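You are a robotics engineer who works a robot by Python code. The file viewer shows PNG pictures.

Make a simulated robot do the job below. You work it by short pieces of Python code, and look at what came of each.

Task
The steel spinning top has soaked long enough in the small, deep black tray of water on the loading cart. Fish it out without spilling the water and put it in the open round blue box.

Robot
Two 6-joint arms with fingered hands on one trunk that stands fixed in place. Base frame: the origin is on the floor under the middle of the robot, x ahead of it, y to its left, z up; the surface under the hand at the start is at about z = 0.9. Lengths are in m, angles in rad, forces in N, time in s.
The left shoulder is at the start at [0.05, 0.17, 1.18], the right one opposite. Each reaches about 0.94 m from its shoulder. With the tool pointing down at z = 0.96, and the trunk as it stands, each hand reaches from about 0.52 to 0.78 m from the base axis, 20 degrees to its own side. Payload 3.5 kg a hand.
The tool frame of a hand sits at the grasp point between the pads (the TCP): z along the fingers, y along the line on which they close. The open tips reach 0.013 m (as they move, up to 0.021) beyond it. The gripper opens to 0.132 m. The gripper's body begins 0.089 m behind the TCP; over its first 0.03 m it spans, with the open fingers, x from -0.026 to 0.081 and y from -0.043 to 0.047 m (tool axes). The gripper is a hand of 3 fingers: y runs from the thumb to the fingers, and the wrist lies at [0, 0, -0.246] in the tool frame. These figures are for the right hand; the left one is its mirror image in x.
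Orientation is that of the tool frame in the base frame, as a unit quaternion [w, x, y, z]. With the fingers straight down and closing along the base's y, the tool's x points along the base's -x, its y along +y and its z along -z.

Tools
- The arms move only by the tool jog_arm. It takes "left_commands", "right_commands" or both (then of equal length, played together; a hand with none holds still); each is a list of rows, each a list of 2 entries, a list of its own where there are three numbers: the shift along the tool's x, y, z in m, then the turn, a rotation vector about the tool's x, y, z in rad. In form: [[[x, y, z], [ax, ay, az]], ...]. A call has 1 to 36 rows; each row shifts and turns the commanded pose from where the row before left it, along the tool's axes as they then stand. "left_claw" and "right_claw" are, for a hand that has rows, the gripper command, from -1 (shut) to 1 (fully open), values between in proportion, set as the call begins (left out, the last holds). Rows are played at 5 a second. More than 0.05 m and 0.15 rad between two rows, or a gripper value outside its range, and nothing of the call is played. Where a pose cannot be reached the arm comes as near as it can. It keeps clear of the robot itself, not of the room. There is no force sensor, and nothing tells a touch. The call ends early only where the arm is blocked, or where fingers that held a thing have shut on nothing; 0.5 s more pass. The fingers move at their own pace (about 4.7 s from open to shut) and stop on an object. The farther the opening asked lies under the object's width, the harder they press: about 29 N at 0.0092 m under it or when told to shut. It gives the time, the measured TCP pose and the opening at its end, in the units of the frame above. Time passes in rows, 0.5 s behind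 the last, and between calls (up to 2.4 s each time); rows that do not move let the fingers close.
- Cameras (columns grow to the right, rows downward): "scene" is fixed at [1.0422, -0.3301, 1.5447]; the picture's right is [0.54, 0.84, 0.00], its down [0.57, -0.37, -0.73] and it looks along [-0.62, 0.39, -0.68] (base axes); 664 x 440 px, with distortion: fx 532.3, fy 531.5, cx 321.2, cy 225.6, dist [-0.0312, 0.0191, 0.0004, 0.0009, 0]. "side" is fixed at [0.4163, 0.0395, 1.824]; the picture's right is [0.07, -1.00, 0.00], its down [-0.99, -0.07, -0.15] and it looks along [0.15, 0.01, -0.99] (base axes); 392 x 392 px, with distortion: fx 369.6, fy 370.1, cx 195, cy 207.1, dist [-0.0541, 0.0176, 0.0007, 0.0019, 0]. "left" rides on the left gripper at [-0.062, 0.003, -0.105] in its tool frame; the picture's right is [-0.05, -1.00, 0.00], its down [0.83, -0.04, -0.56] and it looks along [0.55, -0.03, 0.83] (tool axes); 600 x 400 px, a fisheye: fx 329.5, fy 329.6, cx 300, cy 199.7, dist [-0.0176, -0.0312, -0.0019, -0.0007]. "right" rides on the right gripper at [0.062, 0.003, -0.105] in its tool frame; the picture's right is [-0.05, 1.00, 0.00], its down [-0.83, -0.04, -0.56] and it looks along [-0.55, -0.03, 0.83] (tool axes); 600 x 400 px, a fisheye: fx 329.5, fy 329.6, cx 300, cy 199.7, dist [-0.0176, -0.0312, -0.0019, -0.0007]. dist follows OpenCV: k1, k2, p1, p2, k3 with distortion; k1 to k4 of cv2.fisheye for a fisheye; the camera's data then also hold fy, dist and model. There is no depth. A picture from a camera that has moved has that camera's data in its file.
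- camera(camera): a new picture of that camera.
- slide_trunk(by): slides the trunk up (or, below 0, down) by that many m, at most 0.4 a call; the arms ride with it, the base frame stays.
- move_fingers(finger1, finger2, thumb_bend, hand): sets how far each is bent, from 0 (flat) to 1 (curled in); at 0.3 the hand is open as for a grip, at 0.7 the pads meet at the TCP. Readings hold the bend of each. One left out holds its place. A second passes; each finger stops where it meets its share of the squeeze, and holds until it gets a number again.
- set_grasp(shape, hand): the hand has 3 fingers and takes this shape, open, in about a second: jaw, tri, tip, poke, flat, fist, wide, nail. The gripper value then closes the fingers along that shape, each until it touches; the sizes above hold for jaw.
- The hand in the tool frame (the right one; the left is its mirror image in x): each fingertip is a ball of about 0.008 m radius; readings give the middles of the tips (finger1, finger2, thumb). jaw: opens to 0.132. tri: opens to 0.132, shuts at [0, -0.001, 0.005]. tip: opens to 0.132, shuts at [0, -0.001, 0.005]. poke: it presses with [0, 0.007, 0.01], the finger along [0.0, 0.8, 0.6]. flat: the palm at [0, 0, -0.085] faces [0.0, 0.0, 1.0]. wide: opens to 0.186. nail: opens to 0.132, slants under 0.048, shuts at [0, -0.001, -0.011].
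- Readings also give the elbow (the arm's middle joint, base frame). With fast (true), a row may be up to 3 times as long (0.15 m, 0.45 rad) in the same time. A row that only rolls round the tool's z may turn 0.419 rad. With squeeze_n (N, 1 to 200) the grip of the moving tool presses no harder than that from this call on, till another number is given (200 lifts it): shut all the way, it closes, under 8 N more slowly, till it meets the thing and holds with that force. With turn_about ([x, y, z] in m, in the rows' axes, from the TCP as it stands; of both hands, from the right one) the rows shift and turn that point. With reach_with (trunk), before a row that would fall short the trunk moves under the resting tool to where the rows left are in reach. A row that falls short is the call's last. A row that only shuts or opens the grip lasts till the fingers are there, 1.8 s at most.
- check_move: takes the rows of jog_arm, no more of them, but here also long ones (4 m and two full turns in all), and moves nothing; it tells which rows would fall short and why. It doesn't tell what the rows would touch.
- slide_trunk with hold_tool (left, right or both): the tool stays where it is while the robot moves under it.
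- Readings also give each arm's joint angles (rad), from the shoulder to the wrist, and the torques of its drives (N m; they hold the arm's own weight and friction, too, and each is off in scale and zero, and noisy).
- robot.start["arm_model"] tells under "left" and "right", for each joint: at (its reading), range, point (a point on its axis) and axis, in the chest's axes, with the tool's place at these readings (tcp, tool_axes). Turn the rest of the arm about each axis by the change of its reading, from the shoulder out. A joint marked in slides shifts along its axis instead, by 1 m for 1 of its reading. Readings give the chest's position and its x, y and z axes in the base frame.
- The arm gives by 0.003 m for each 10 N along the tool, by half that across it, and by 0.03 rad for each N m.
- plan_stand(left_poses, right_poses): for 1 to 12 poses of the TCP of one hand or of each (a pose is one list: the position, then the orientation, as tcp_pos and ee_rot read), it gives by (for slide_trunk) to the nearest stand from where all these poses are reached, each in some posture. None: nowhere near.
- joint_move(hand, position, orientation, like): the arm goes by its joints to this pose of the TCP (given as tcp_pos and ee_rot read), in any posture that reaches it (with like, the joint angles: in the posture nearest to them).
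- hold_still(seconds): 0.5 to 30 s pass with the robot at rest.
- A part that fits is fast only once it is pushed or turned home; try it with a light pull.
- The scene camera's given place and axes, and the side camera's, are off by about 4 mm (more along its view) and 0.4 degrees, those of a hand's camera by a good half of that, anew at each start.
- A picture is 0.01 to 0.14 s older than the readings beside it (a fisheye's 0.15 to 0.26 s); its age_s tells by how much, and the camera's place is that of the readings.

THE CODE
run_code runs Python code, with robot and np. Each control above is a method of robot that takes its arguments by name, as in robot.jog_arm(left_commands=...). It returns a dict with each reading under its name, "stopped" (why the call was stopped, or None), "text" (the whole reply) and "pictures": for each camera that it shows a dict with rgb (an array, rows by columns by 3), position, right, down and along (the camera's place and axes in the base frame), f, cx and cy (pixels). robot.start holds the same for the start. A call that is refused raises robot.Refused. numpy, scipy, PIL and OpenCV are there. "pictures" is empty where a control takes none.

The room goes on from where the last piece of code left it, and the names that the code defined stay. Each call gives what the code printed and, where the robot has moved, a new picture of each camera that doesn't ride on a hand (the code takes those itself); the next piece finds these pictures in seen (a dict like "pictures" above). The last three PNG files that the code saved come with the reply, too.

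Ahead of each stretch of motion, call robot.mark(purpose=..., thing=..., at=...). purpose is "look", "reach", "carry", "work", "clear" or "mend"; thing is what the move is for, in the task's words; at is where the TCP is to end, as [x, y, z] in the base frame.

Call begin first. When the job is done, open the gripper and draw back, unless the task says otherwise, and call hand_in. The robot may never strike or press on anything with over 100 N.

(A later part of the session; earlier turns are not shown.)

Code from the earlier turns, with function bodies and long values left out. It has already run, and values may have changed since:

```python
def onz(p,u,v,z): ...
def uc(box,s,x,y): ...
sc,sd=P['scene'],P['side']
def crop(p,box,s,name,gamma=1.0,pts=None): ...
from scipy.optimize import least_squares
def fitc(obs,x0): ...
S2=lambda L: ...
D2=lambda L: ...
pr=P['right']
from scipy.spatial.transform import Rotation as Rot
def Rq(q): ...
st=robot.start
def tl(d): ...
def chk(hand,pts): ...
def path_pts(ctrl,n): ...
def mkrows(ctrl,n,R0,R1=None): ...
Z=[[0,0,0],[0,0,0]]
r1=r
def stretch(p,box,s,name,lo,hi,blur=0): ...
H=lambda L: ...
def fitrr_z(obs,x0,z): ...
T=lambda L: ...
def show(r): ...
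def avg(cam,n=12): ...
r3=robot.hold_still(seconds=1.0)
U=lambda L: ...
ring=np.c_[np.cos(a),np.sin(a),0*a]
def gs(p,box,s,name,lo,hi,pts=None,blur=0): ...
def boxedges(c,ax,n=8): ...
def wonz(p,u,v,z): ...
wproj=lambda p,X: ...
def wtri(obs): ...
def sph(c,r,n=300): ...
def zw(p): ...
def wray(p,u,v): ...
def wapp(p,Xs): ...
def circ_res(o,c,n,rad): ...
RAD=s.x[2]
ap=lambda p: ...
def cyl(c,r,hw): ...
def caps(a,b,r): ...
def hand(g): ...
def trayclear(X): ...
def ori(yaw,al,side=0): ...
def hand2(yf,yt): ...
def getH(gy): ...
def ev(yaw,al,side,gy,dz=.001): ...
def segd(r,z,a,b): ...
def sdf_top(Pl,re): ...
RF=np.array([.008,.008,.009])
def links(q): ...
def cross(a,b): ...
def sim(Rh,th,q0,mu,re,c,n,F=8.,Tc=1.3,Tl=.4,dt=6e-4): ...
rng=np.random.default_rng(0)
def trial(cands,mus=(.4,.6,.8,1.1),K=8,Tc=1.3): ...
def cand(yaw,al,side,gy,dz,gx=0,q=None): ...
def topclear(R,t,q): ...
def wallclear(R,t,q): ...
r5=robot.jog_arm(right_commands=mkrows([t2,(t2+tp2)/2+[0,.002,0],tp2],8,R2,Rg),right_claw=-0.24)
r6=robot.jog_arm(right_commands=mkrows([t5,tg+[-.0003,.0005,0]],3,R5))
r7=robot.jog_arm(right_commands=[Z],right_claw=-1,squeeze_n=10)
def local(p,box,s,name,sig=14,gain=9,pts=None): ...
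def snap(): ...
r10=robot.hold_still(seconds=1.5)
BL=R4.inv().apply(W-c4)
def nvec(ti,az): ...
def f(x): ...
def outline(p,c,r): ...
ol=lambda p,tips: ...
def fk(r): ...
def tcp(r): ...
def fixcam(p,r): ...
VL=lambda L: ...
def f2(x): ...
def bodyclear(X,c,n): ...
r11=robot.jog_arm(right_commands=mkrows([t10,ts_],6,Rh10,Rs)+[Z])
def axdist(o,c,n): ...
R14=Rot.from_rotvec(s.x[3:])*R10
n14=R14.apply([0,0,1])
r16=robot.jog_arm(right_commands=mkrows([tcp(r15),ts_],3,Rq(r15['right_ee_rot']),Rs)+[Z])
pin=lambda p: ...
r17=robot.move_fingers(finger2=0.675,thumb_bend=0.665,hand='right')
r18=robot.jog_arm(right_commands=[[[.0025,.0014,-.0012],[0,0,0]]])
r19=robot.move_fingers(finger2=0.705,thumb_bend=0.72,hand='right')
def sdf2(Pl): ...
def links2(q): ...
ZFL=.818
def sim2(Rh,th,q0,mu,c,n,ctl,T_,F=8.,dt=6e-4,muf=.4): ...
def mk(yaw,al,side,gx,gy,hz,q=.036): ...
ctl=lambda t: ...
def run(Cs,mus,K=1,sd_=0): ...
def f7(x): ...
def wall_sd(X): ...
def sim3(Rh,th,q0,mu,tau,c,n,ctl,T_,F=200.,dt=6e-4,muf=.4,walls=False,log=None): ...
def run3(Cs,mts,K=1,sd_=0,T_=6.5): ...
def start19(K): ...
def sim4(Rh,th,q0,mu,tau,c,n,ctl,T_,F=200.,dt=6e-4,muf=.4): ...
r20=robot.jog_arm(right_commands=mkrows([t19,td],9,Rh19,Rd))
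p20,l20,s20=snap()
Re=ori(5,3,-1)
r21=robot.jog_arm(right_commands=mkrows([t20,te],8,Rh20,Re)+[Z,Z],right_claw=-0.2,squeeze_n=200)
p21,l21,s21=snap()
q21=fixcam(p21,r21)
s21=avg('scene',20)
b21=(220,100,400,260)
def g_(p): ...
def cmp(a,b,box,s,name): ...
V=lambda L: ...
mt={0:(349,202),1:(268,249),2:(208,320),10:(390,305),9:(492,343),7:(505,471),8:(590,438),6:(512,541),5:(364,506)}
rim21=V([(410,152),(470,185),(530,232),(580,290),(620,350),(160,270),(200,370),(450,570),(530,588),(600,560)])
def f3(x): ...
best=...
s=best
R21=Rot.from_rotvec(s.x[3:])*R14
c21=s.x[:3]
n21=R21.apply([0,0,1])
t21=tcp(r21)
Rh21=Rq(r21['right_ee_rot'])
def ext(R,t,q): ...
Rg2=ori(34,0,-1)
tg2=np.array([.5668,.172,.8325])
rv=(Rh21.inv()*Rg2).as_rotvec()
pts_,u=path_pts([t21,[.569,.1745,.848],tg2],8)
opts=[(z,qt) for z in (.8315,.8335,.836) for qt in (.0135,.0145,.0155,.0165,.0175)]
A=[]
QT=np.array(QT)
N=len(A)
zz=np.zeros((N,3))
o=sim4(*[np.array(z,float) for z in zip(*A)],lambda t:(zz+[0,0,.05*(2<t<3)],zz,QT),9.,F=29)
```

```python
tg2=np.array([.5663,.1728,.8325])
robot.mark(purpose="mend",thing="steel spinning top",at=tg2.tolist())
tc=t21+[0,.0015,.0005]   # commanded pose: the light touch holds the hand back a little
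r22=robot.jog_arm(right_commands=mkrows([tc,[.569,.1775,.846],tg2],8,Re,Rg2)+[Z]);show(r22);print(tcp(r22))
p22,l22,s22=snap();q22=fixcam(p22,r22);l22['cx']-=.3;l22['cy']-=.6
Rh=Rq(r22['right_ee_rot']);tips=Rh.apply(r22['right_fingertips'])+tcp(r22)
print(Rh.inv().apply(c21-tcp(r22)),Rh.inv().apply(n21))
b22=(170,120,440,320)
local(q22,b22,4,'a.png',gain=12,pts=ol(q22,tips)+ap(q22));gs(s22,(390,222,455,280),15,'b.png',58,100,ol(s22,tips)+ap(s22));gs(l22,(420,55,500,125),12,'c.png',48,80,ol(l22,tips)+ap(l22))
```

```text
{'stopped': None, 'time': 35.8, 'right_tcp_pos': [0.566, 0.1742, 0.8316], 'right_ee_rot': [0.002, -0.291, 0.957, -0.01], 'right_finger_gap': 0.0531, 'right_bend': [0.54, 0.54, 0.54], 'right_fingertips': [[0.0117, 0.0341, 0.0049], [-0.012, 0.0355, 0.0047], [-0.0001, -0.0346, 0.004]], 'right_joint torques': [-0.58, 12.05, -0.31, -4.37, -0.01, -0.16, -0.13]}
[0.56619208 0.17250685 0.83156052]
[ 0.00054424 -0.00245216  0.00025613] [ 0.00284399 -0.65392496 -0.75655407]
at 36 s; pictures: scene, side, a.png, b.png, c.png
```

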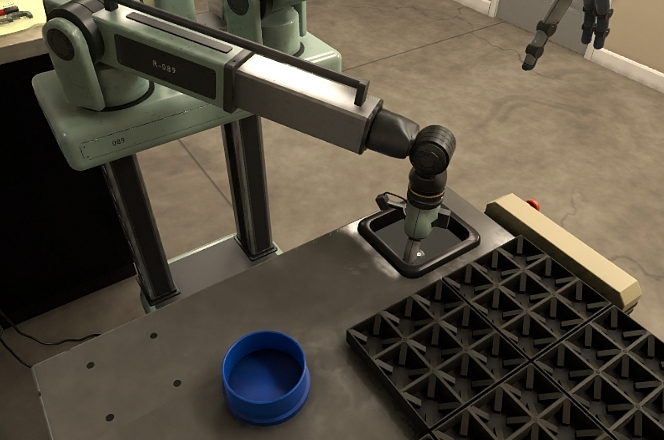

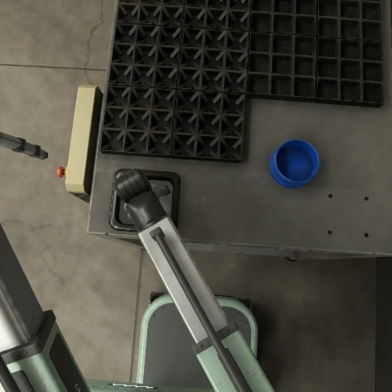

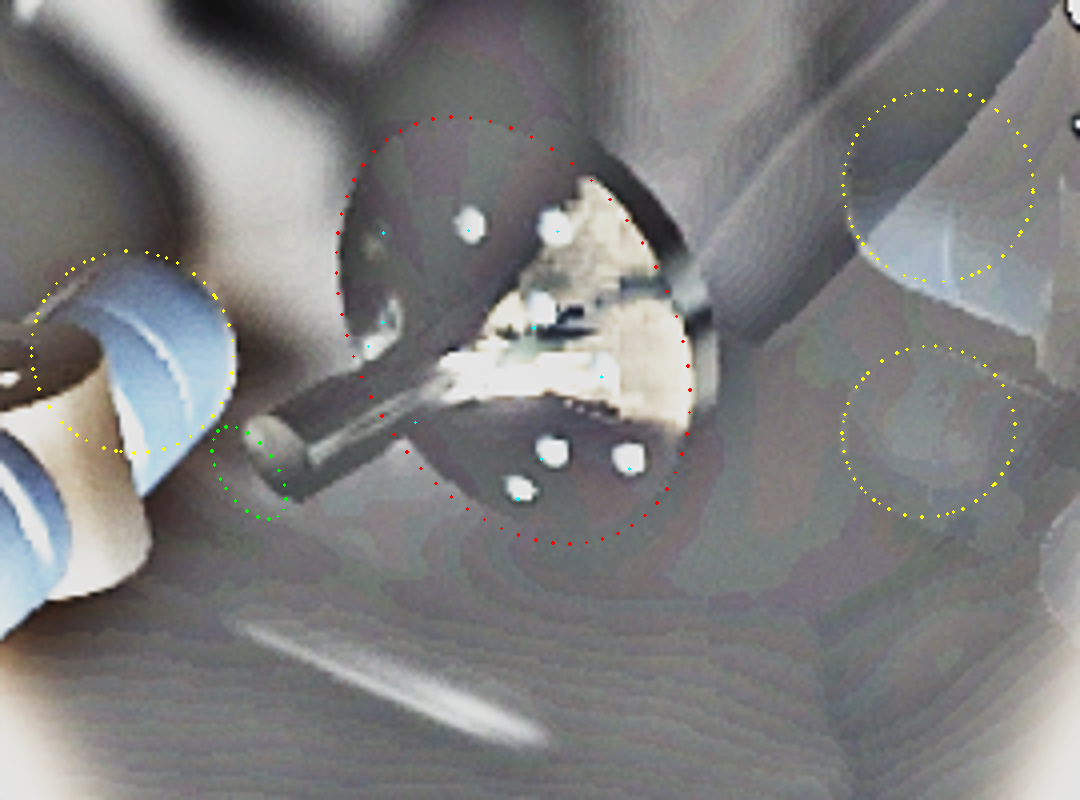

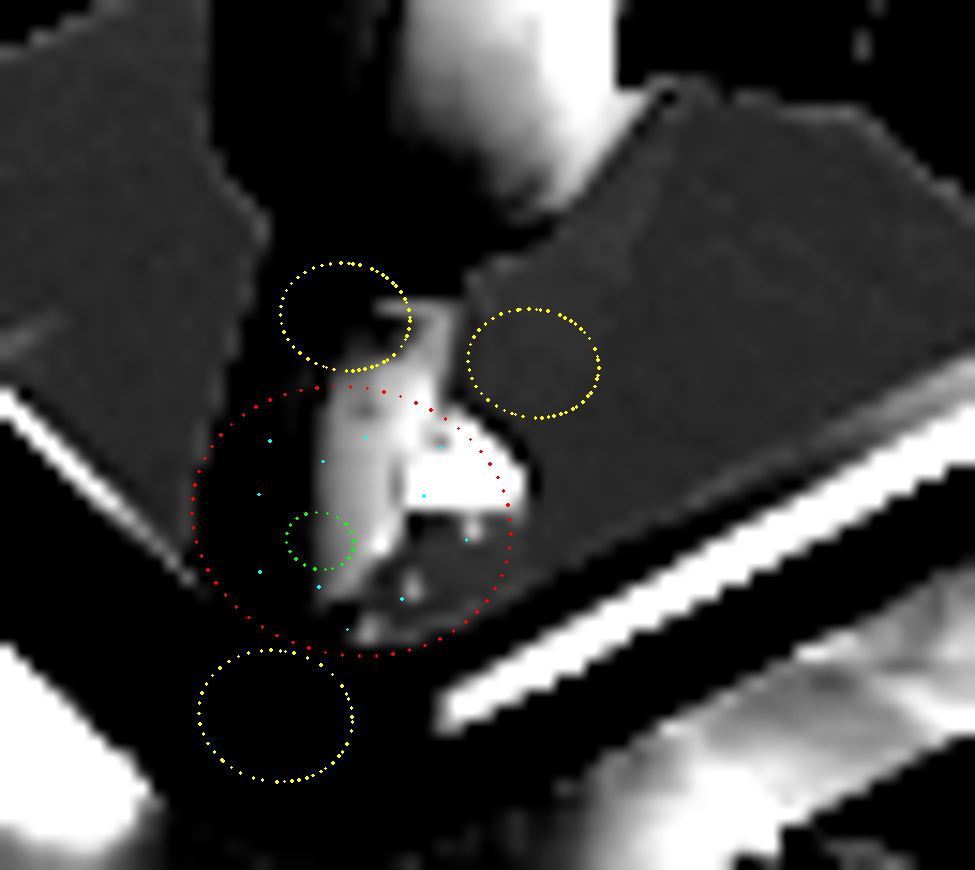

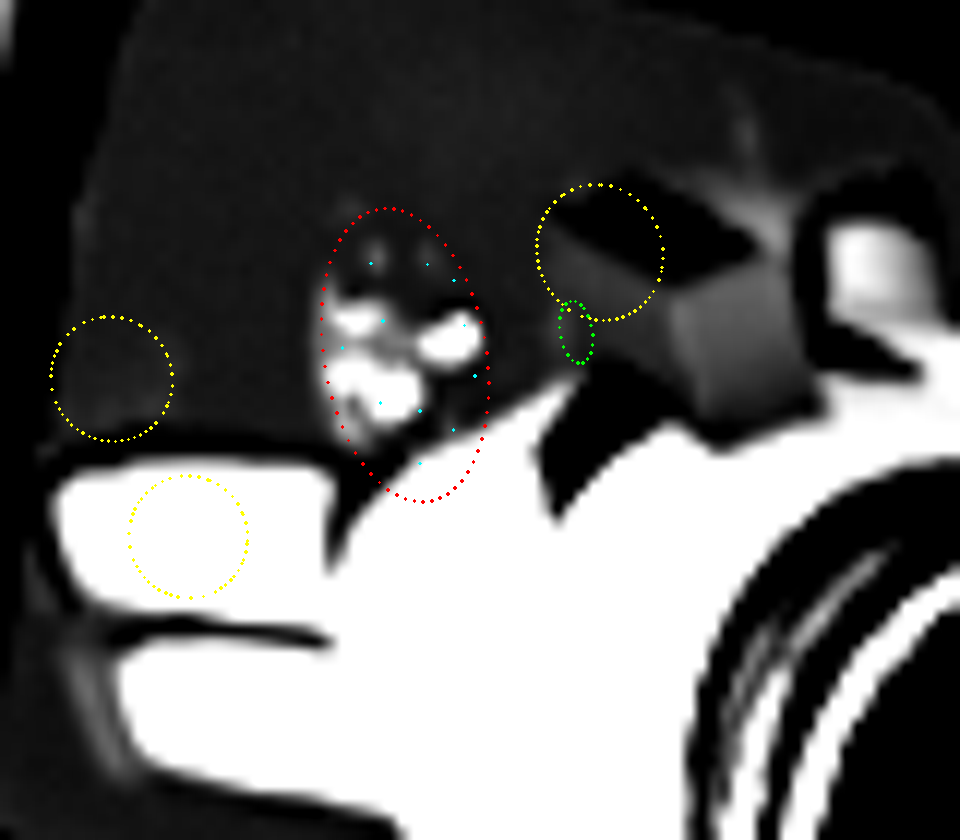

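```python
r23=robot.jog_arm(right_commands=[Z]*9,right_claw=-0.757);show(r23);print(tcp(r23))
p23,l23,s23=snap();q23=fixcam(p23,r23);l23['cx']-=.3;l23['cy']-=.6
Rh=Rq(r23['right_ee_rot']);tips=Rh.apply(r23['right_fingertips'])+tcp(r23)
local(q23,b22,4,'a.png',gain=12,pts=ol(q23,tips));gs(s23,(390,222,455,280),15,'b.png',58,100,ol(s23,tips));gs(l23,(420,55,500,125),12,'c.png',48,80,ol(l23,tips))
```

```text
{'stopped': None, 'time': 38.5, 'right_tcp_pos': [0.5659, 0.1742, 0.8314], 'right_ee_rot': [0.002, -0.291, 0.957, -0.01], 'right_finger_gap': 0.0217, 'right_bend': [0.64, 0.64, 0.64], 'right_fingertips': [[0.0119, 0.0178, 0.0046], [-0.0118, 0.0176, 0.005], [0.0005, -0.0149, 0.0016]], 'right_joint torques': [-0.22, 13.21, -0.13, -4.42, 0.01, -0.06, -0.05]}
[0.56615736 0.17254158 0.83152108]
at 39 s; pictures: scene, side, a.png, b.png, c.png
```

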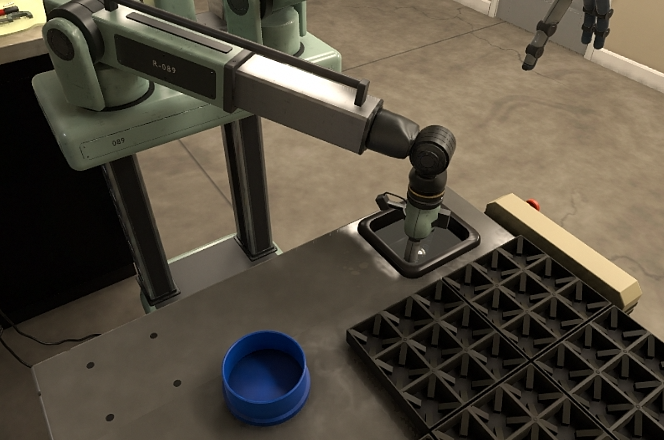

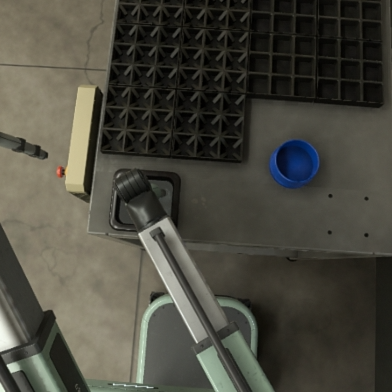

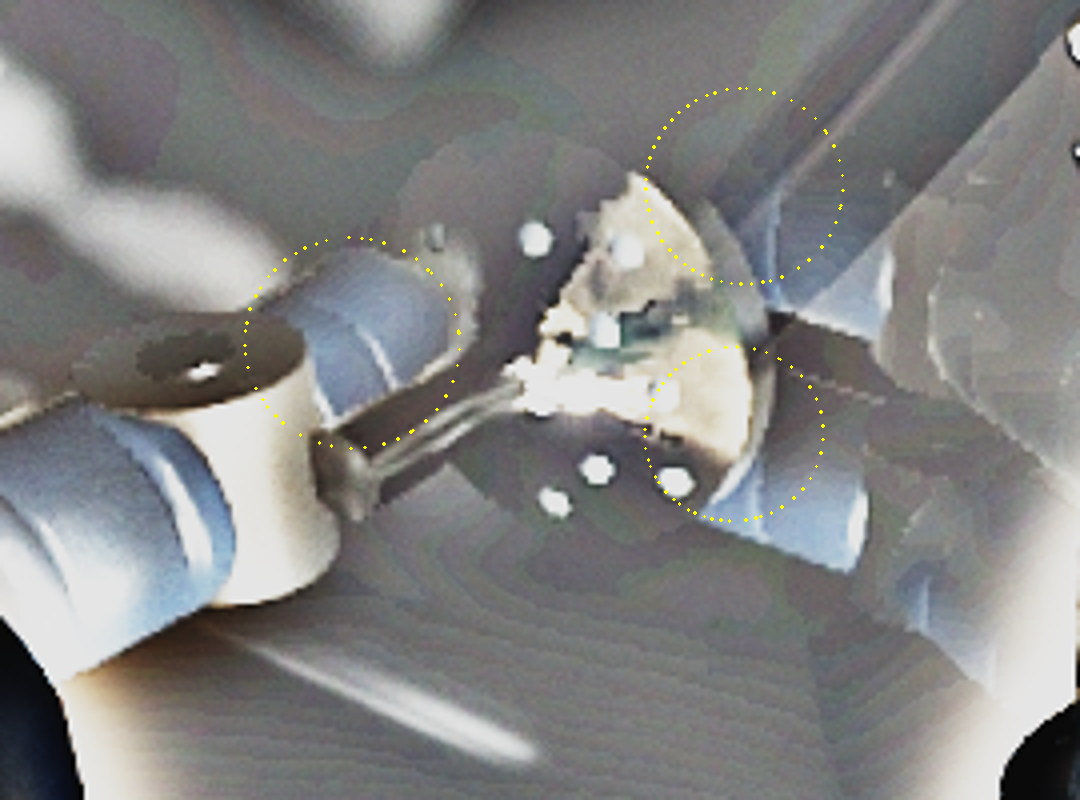

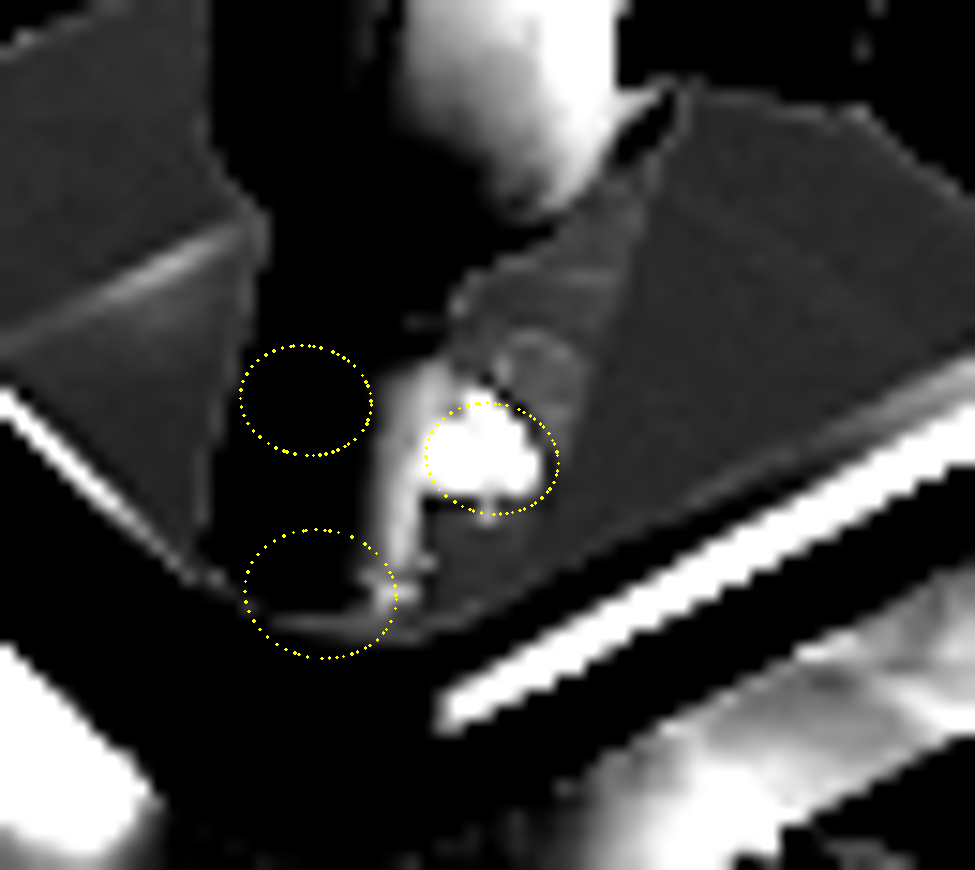

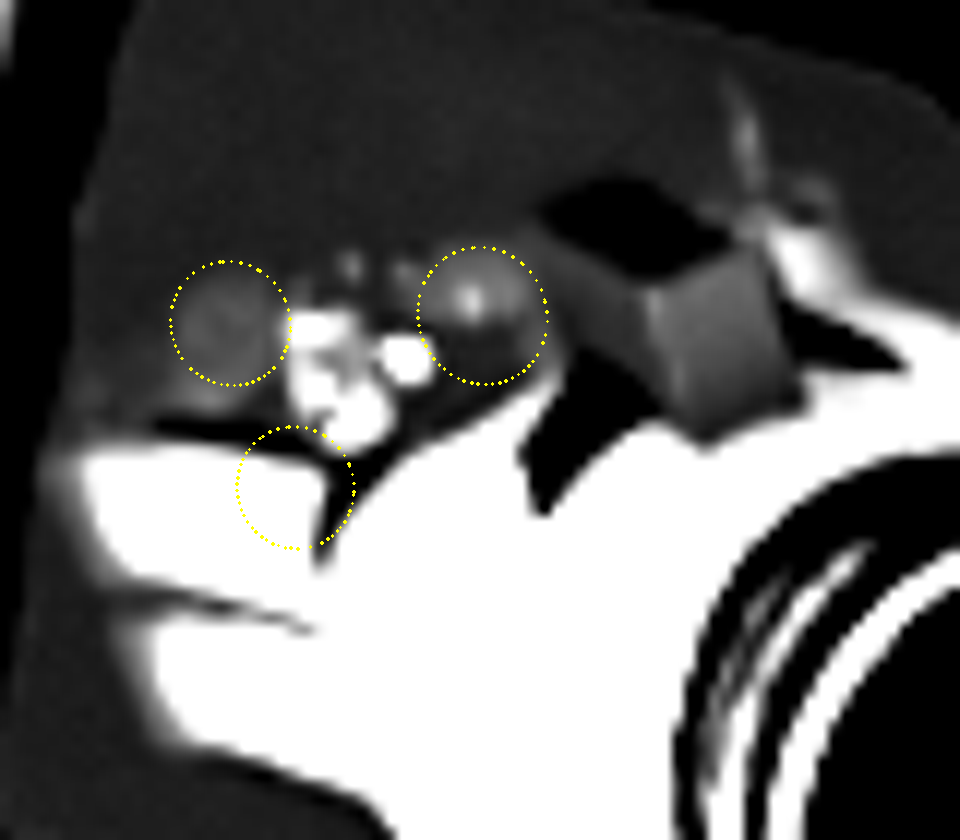

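```python
robot.mark(purpose="carry",thing="steel spinning top",at=[.566,.175,.93])
t23=tcp(r23)
r24=robot.jog_arm(right_commands=mkrows([t23,t23+[0,.001,.028]],4,Rg2));show(r24);print(tcp(r24))
p24=avg('right',6);p24['late']=True;q24=fixcam(p24,r24)
Rh=Rq(r24['right_ee_rot']);tips=Rh.apply(r24['right_fingertips'])+tcp(r24)
local(q24,(170,90,440,290),4,'a.png',gain=8,pts=ol(q24,tips))
```

```text
{'stopped': None, 'time': 39.9, 'right_tcp_pos': [0.5682, 0.1748, 0.8594], 'right_ee_rot': [0.002, -0.291, 0.957, -0.01], 'right_finger_gap': 0.0212, 'right_bend': [0.64, 0.64, 0.65], 'right_fingertips': [[0.0119, 0.0178, 0.0046], [-0.0118, 0.0176, 0.005], [0.0005, -0.0149, 0.0016]], 'right_joint torques': [-0.45, 12.89, -0.21, -3.92, 0.01, 0.01, -0.1]}
[0.56727819 0.1746749  0.86033867]
at 40 s; pictures: scene, side, a.png
```

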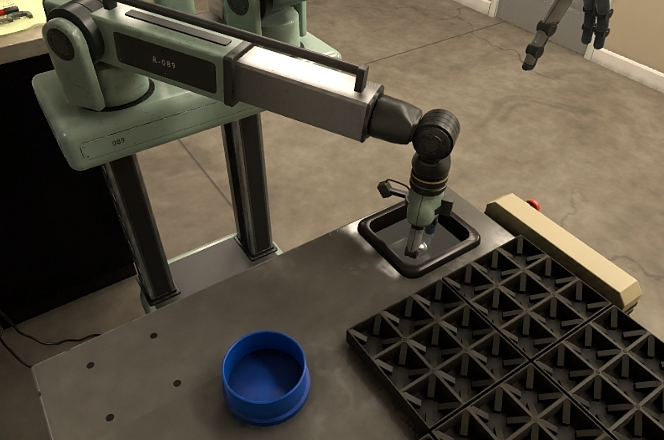

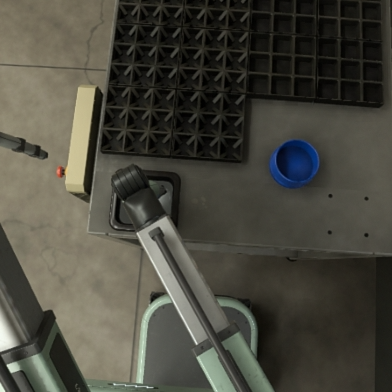

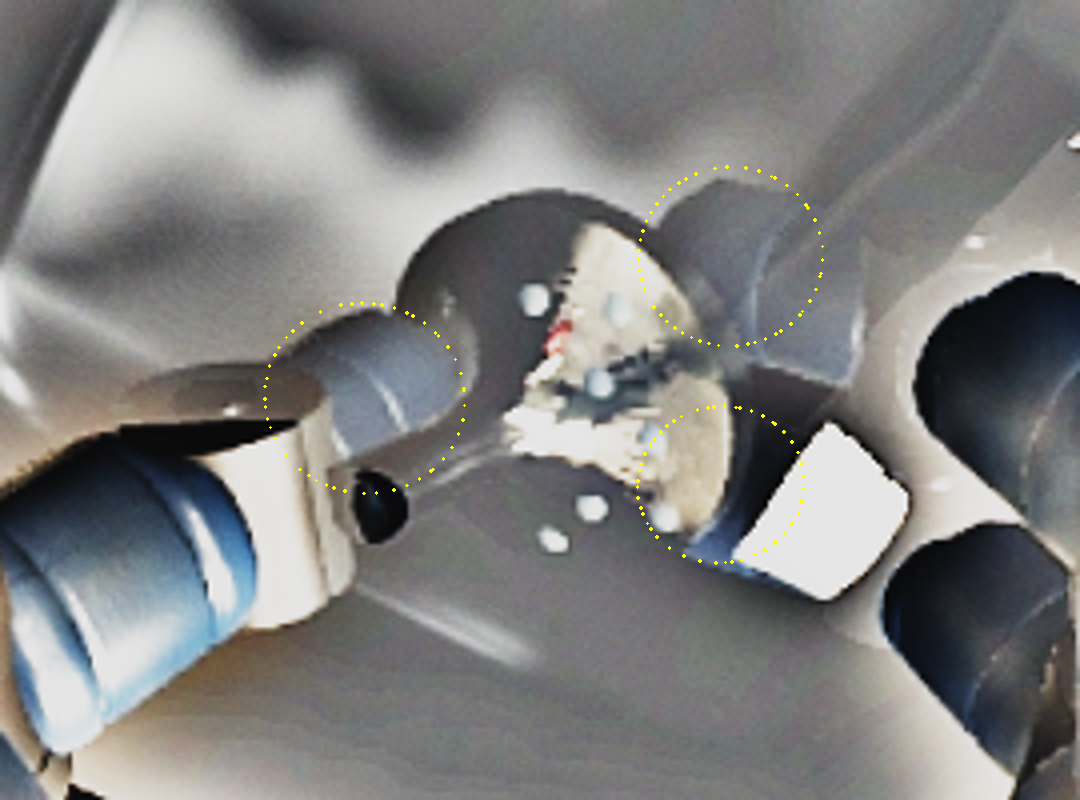

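```python
t24=tcp(r24)
r25=robot.jog_arm(right_commands=mkrows([t24,t24+[-.001,.001,.06]],7,Rg2));show(r25)
p25=robot.camera(camera='right')['pictures']['right']
r26=robot.hold_still(seconds=2.5);show(r26);print(tcp(r26))
p26=robot.camera(camera='right')['pictures']['right']
cmp(p25,p26,(190,110,420,280),4,'a.png');crop(p26,(0,0,600,400),2,'b.png',.6)
```

```text
{'stopped': None, 'time': 41.8, 'right_tcp_pos': [0.5647, 0.1746, 0.9193], 'right_ee_rot': [0.002, -0.291, 0.957, -0.01], 'right_finger_gap': 0.0211, 'right_bend': [0.64, 0.64, 0.64], 'right_fingertips': [[0.0119, 0.0178, 0.0046], [-0.0118, 0.0176, 0.005], [0.0005, -0.0149, 0.0016]], 'right_joint torques': [-0.58, 14.14, -0.22, -1.57, 0.0, -0.14, -0.04]}
{'stopped': None, 'time': 44.5, 'right_tcp_pos': [0.5647, 0.1747, 0.9193], 'right_ee_rot': [0.002, -0.291, 0.957, -0.01], 'right_finger_gap': 0.0211, 'right_bend': [0.64, 0.64, 0.64], 'right_fingertips': [[0.0119, 0.0178, 0.0046], [-0.0118, 0.0176, 0.005], [0.0005, -0.0149, 0.0016]], 'right_joint torques': [-0.49, 13.46, -0.25, -1.01, 0.02, -0.1, -0.07]}
[0.56395164 0.17541788 0.92041266]
at 45 s; pictures: scene, side, a.png, b.png
```

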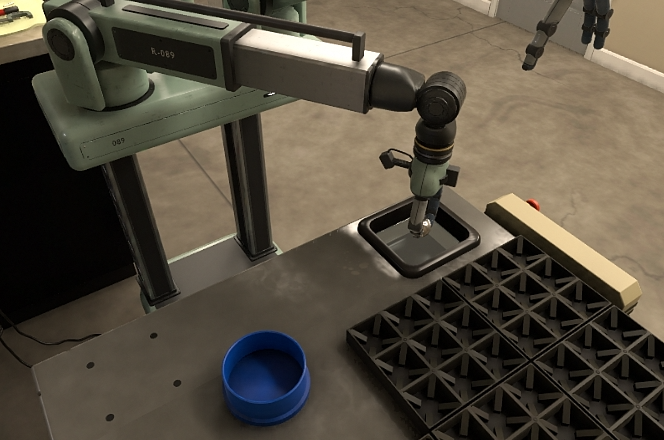

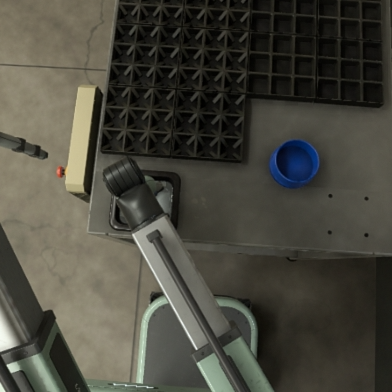

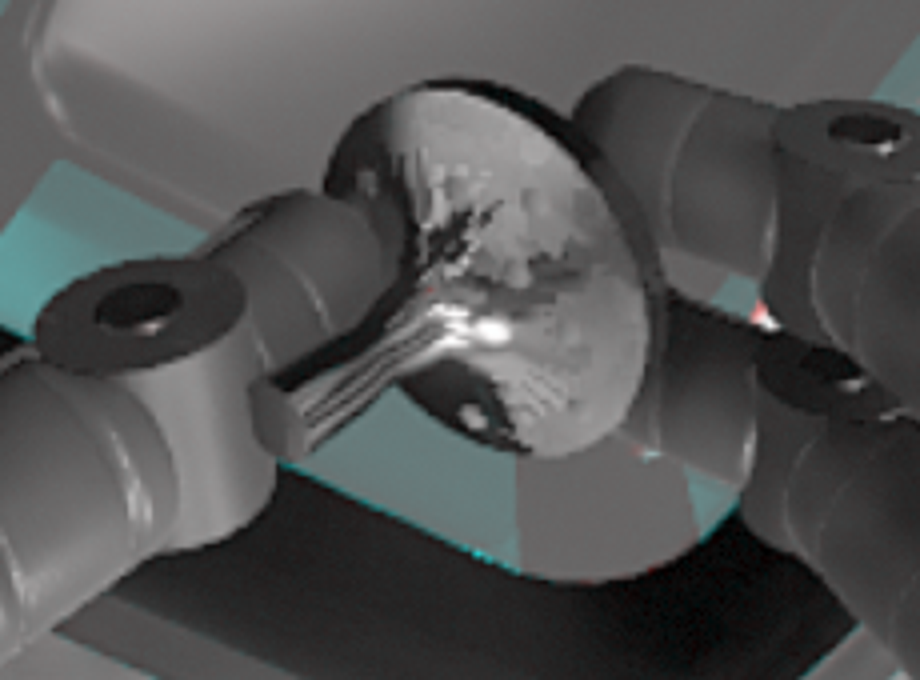

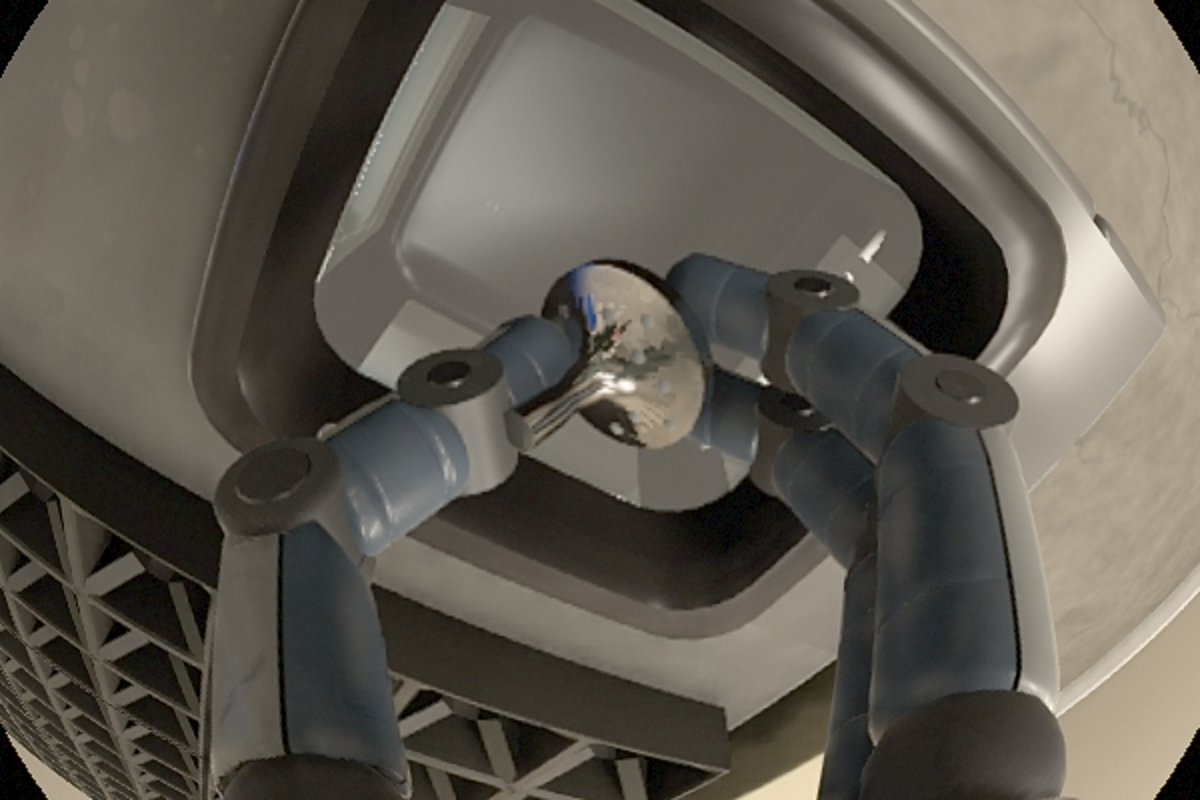

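```python
t26=tcp(r26)
qr=fixcam(pr,st)
rimR=[(qr,u/2-.25,v/2-.25) for u,v in [(716,325),(735,265),(785,222),(830,212),(885,235),(915,295),(900,350),(855,392),(805,403),(745,378)]]
boxobs=S2([(430,110),(600,165),(700,340),(620,525),(390,612),(200,545),(125,380),(200,215)])+D2([(410,145),(570,210),(637,360),(590,505),(440,565),(290,520),(208,360),(260,215)])
print(fitc(boxobs+rimR,[.68,-.19,.05,.95]))
tb=np.array([.6855,-.1905,.975])-Rg2.apply([0,.003,0])
ctrl=[t26,t26+[0,0,.085],[.675,-.16,1.03],tb];pts_,u=path_pts(ctrl,16)
print(np.c_[np.linalg.norm(pts_[:,:2]-tb[:2],axis=1),pts_[:,2]].round(3).tolist())
rows=mkrows(ctrl,16,Rg2);c=robot.check_move(right_commands=rows+[[[0,0,.045],[0,0,0]]])['text'];print(c)
if c.startswith('every row'):
    robot.mark(purpose="carry",thing="steel spinning top",at=[tb[0],tb[1],.93])
    r27=robot.jog_arm(right_commands=rows+[Z]);show(r27);print(tcp(r27))
    p27=robot.camera(camera='right')['pictures']['right'];q27=fixcam(p27,r27)
    bx=[('red',np.array([.6855,-.1905,.952])+ring*.0528),('lime',np.array([.6855,-.1905,.912])+ring*.0508)]
    crop(q27,(0,0,600,400),2,'a.png',.6,bx)
```

```text
(array([ 0.6839, -0.1908,  0.053 ,  0.9491]), np.float64(0.003))
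[[0.388, 0.92], [0.388, 0.928], [0.381, 0.942], [0.364, 0.956], [0.34, 0.969], [0.311, 0.98], [0.278, 0.989], [0.242, 0.996], [0.205, 1.0], [0.168, 1.003], [0.132, 1.004], [0.097, 1.003], [0.066, 1.001], [0.039, 0.996], [0.018, 0.989], [0.005, 0.981], [0.0, 0.975]]
every row is in reach
right fingertips at the last pose, as now bent (base frame): [[0.668, -0.187, 0.925], [0.688, -0.173, 0.925], [0.696, -0.207, 0.929]]
{'stopped': None, 'time': 48.2, 'right_tcp_pos': [0.6885, -0.1935, 0.9768], 'right_ee_rot': [0.003, -0.291, 0.957, -0.01], 'right_finger_gap': 0.0211, 'right_bend': [0.64, 0.64, 0.64], 'right_fingertips': [[0.0119, 0.0178, 0.0046], [-0.0118, 0.0176, 0.005], [0.0005, -0.0149, 0.0016]], 'right_joint torques': [-0.3, 13.55, -0.21, 0.79, -0.07, 0.02, -0.06]}
[ 0.6864044  -0.19483097  0.97525066]
at 48 s; pictures: scene, side, a.png
```

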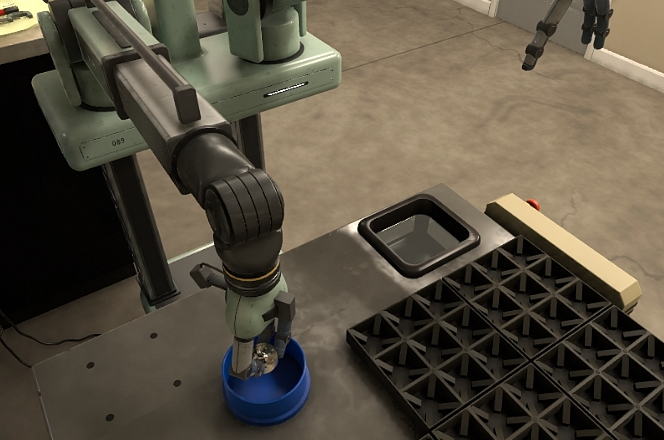

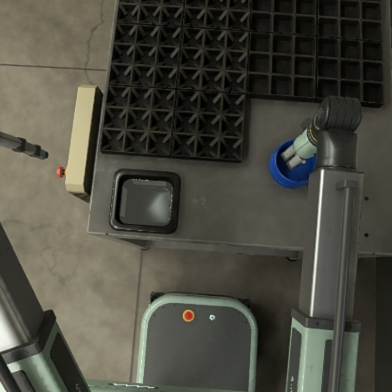

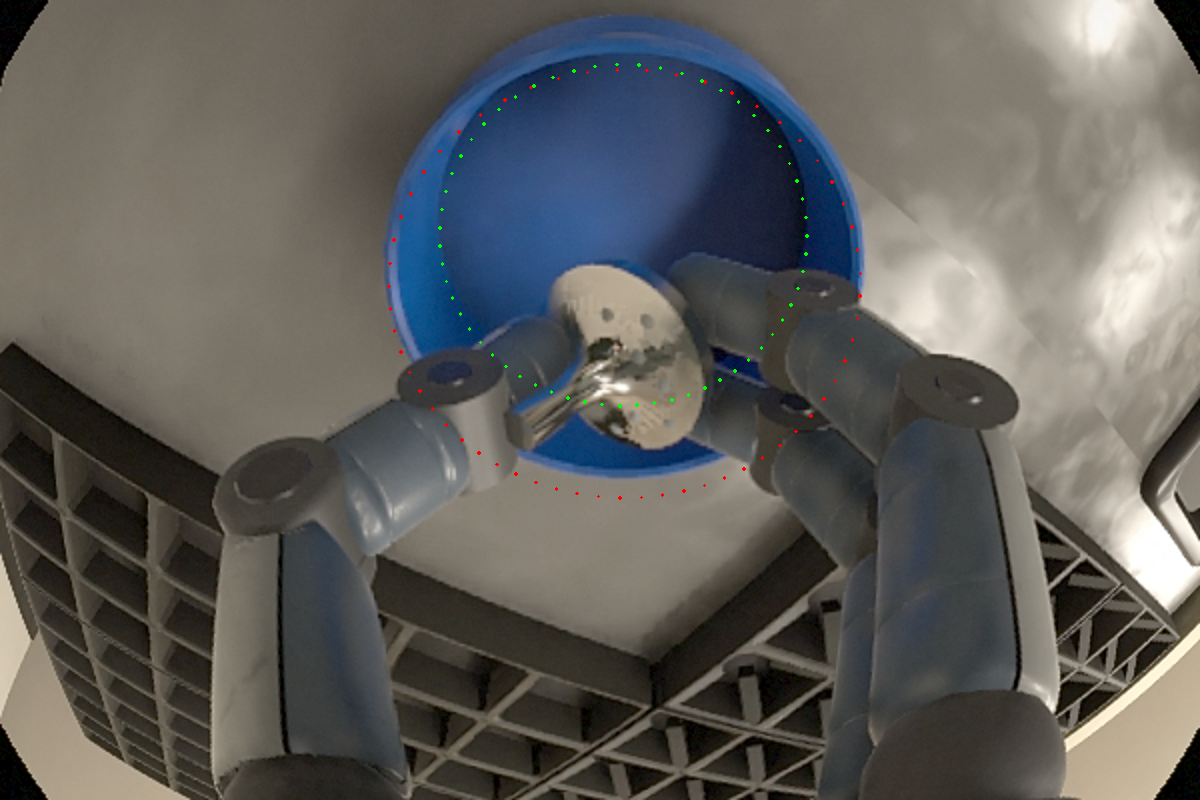

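```python
rim27=[(q27,u/2-.25,v/2-.25) for u,v in [(620,40),(520,62),(440,125),(398,205),(390,270),(405,340),(540,459),(620,473),(700,463),(857,260),(845,185),(795,110),(720,58)]]
fl27=[(q27,u/2-.25,v/2-.25) for u,v in [(470,120),(447,170),(440,225),(450,280),(478,335),(770,110),(797,165),(805,220),(800,260)]]
flR=[(qr,u/2-.25,v/2-.25) for u,v in [(725,330),(750,353),(790,361),(830,350),(865,320),(882,280),(878,240)]]
print('rim',fitc(rim27+rimR,[.68,-.19,.05,.95]),fitc(rim27+rimR+boxobs,[.68,-.19,.05,.95]))
print('floor',fitc(fl27+flR,[.68,-.19,.05,.91]))
def fitz(obs,z):
    s=least_squares(lambda x:[np.linalg.norm(onz(p,u,v,z)[:2]-x[:2])-x[2] for p,u,v in obs],[.68,-.19,.05]);return s.x.round(4)
for z in (.948,.951,.954): print(z,fitz(rim27,z))
for z in (.903,.906,.909,.912): print(z,fitz(fl27,z))
for q in (.017,.022,.025):
    h=hand2(q,-q-.001);Xh=np.vstack([h['thumb'],h['fing']])
    for dz in (.028,.024,.020,.016,.012):
        Y=Xh[Xh[:,2]>-dz];b=min((np.hypot(Y[:,0],Y[:,1]-y0).max(),y0) for y0 in np.arange(0,.008,.0005));print(q,dz,np.round(b,4))
```

```text
rim (array([ 0.68  , -0.1935,  0.052 ,  0.9523]), np.float64(0.0025)) (array([ 0.6829, -0.1916,  0.0533,  0.9482]), np.float64(0.004))
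floor (array([ 0.6804, -0.1938,  0.05  ,  0.9136]), np.float64(0.0024))
0.948 [ 0.681  -0.1935  0.0531]
0.951 [ 0.6799 -0.1942  0.0519]
0.954 [ 0.6788 -0.1949  0.0506]
0.903 [ 0.6844 -0.1915  0.0534]
0.906 [ 0.6835 -0.1921  0.0525]
0.909 [ 0.6826 -0.1927  0.0516]
0.912 [ 0.6817 -0.1933  0.0507]
0.017 0.028 [0.0468 0.0035]
0.017 0.024 [0.0452 0.0045]
0.017 0.02 [0.0437 0.006 ]
0.017 0.016 [0.043  0.0065]
0.017 0.012 [0.0412 0.0065]
0.022 0.028 [0.0492 0.003 ]
0.022 0.024 [0.0482 0.0045]
0.022 0.02 [0.0468 0.006 ]
0.022 0.016 [0.046  0.0065]
0.022 0.012 [0.0444 0.006 ]
0.025 0.028 [0.0507 0.0035]
0.025 0.024 [0.05  0.004]
0.025 0.02 [0.0486 0.0055]
0.025 0.016 [0.0479 0.006 ]
0.025 0.012 [0.0462 0.006 ]
at 48 s; pictures: none, as the robot has not moved
```

```python
t27=tcp(r27);tb=np.array([.6812,-.1935,.9275])-Rg2.apply([0,.005,0])
robot.mark(purpose="carry",thing="steel spinning top",at=tb.tolist())
r28=robot.jog_arm(right_commands=mkrows([t27,tb+[0,0,.03],tb],6,Rg2));show(r28);print(tcp(r28),tb)
p28=robot.camera(camera='right')['pictures']['right'];q28=fixcam(p28,r28)
bx=[('red',np.array([.681,-.1936,.949])+ring*.0528),('lime',np.array([.681,-.1936,.911])+ring*.051)]
crop(q28,(0,0,600,400),2,'a.png',.6,bx)
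```

```text
{'stopped': None, 'time': 50.1, 'right_tcp_pos': [0.6839, -0.1967, 0.9284], 'right_ee_rot': [0.002, -0.291, 0.957, -0.01], 'right_finger_gap': 0.0211, 'right_bend': [0.64, 0.64, 0.64], 'right_fingertips': [[0.0119, 0.0178, 0.0046], [-0.0118, 0.0176, 0.005], [0.0005, -0.0149, 0.0016]], 'right_joint torques': [-0.06, 13.64, -0.17, -1.22, 0.02, 0.0, -0.11]}
[ 0.68260582 -0.19843903  0.92762125] [ 0.68399554 -0.19764456  0.92758726]
at 50 s; pictures: scene, side, a.png
```

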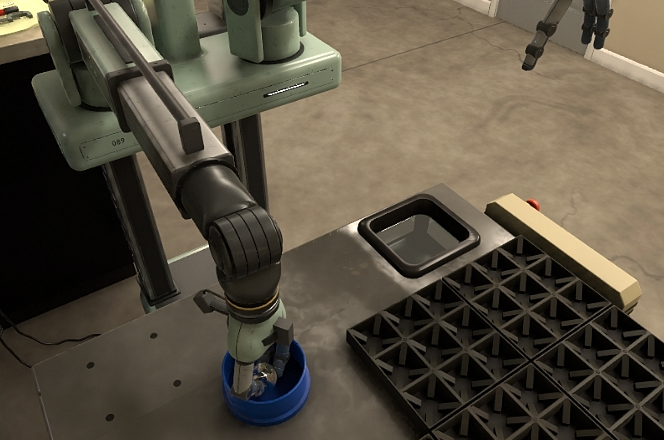

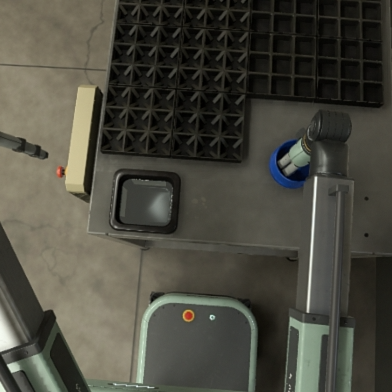

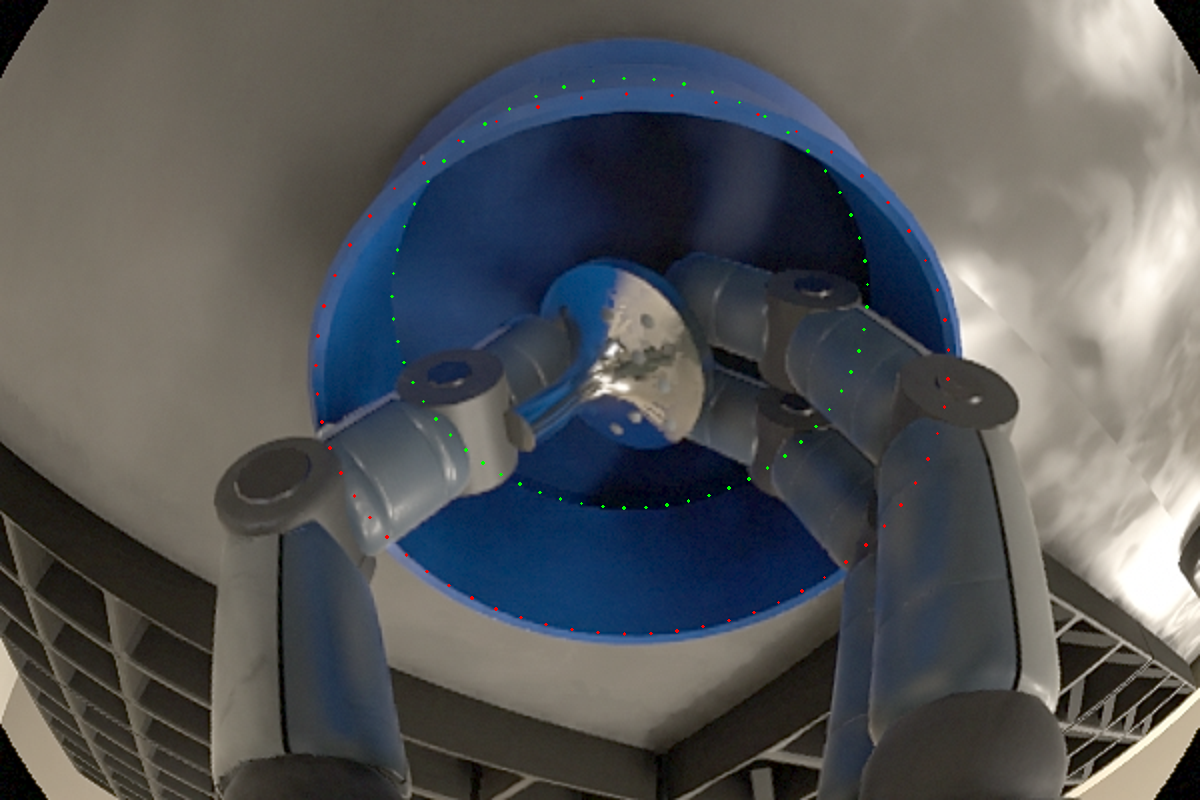

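```python
robot.mark(purpose="clear",thing="steel spinning top",at=[.684,-.198,1.06])
up=lambda d:[[0,0,-d],[0,0,0]]
r29=robot.jog_arm(right_commands=[Z,Z,Z,up(.002),up(.003),up(.003)],right_claw=-0.46);show(r29)
p29=robot.camera(camera='right')['pictures']['right'];crop(fixcam(p29,r29),(0,0,600,400),2,'a.png',.6,bx)
```

```text
{'stopped': None, 'time': 52.9, 'right_tcp_pos': [0.6848, -0.1964, 0.9363], 'right_ee_rot': [0.002, -0.291, 0.957, -0.01], 'right_finger_gap': 0.0314, 'right_bend': [0.62, 0.62, 0.61], 'right_fingertips': [[0.0112, 0.0224, 0.004], [-0.0123, 0.0211, 0.0043], [0.0004, -0.022, 0.0031]], 'right_joint torques': [-0.42, 13.19, -0.11, -0.31, 0.05, -0.02, -0.12]}
at 53 s; pictures: scene, side, a.png
```

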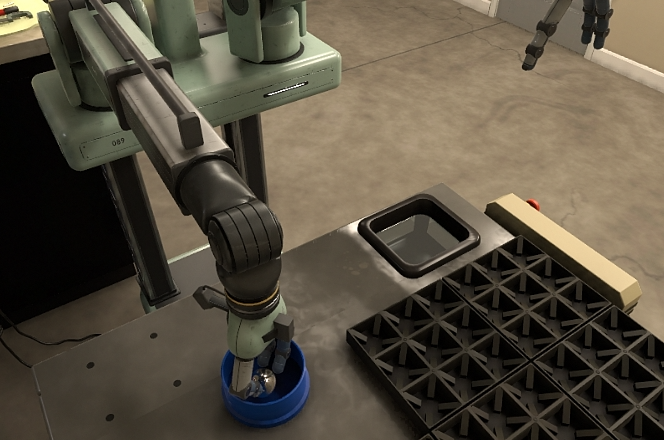

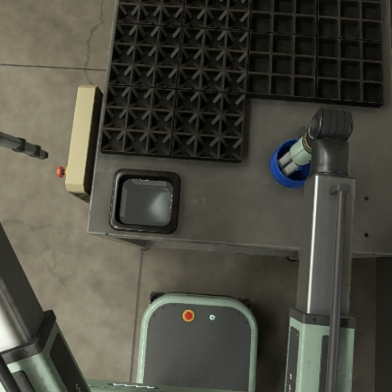

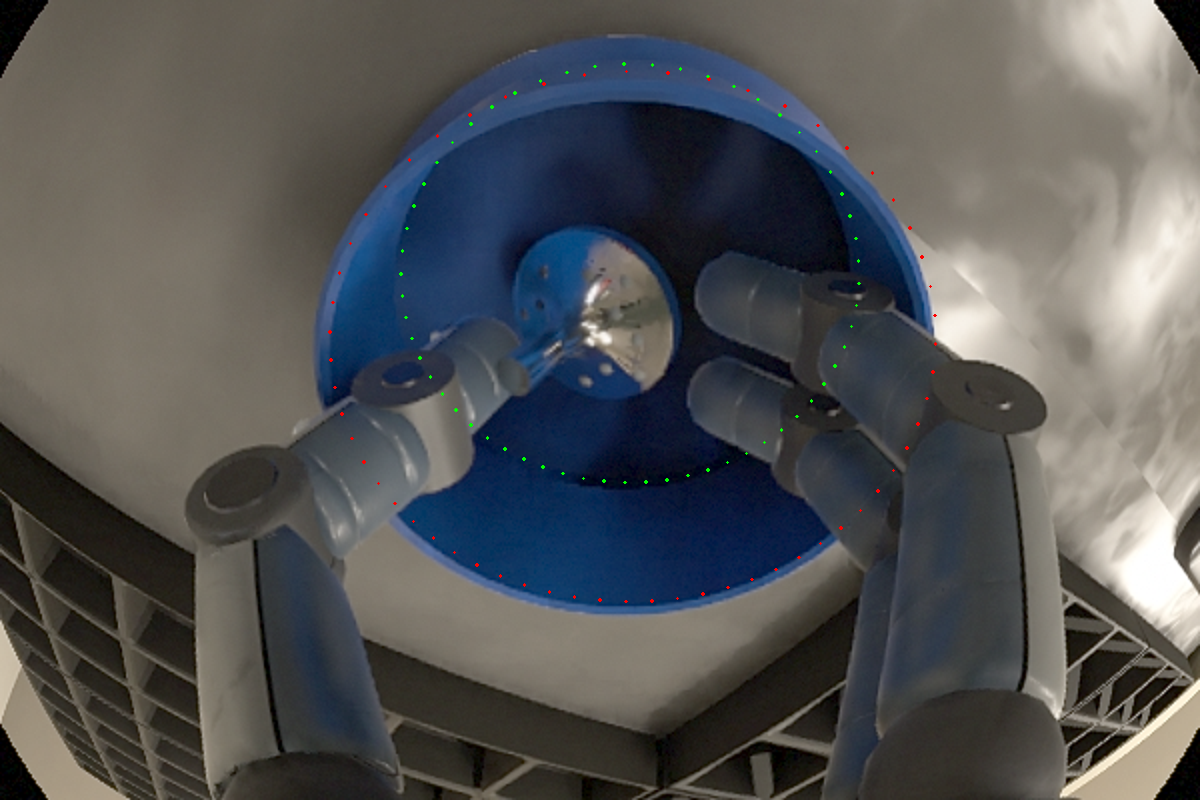

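```python
t29=tcp(r29)
r30=robot.jog_arm(right_commands=[up(d) for d in (.007,.009,.012,.016,.02,.022,.021,.017,.011,.005)],right_claw=1);show(r30)
r31=robot.hold_still(seconds=1.5);show(r31)
p31=robot.camera(camera='right')['pictures']['right'];crop(p31,(0,0,600,400),2,'a.png',.7)
s31=robot.camera(camera='scene')['pictures']['scene'];cmp(sc,s31,(190,160,664,440),2,'b.png')
l31=robot.camera(camera='left')['pictures']['left'];crop(l31,(340,0,600,200),4,'c.png',.7)
```

```text
{'stopped': None, 'time': 55.8, 'right_tcp_pos': [0.6841, -0.1948, 1.0767], 'right_ee_rot': [0.002, -0.291, 0.957, -0.01], 'right_finger_gap': 0.132, 'right_bend': [0.29, 0.29, 0.3], 'right_fingertips': [[0.0119, 0.0741, 0.006], [-0.012, 0.0752, 0.005], [-0.0002, -0.0746, 0.004]], 'right_joint torques': [-0.45, 13.46, -0.28, 4.82, 0.05, -0.06, -0.05]}
{'stopped': None, 'time': 57.3, 'right_tcp_pos': [0.6841, -0.1948, 1.0765], 'right_ee_rot': [0.002, -0.291, 0.957, -0.01], 'right_finger_gap': 0.132, 'right_bend': [0.3, 0.29, 0.3], 'right_fingertips': [[0.012, 0.0739, 0.0055], [-0.012, 0.0752, 0.005], [-0.0002, -0.0746, 0.004]], 'right_joint torques': [-0.63, 13.39, -0.15, 4.59, -0.01, -0.07, -0.08]}
at 57 s; pictures: scene, side, a.png, b.png, c.png
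```

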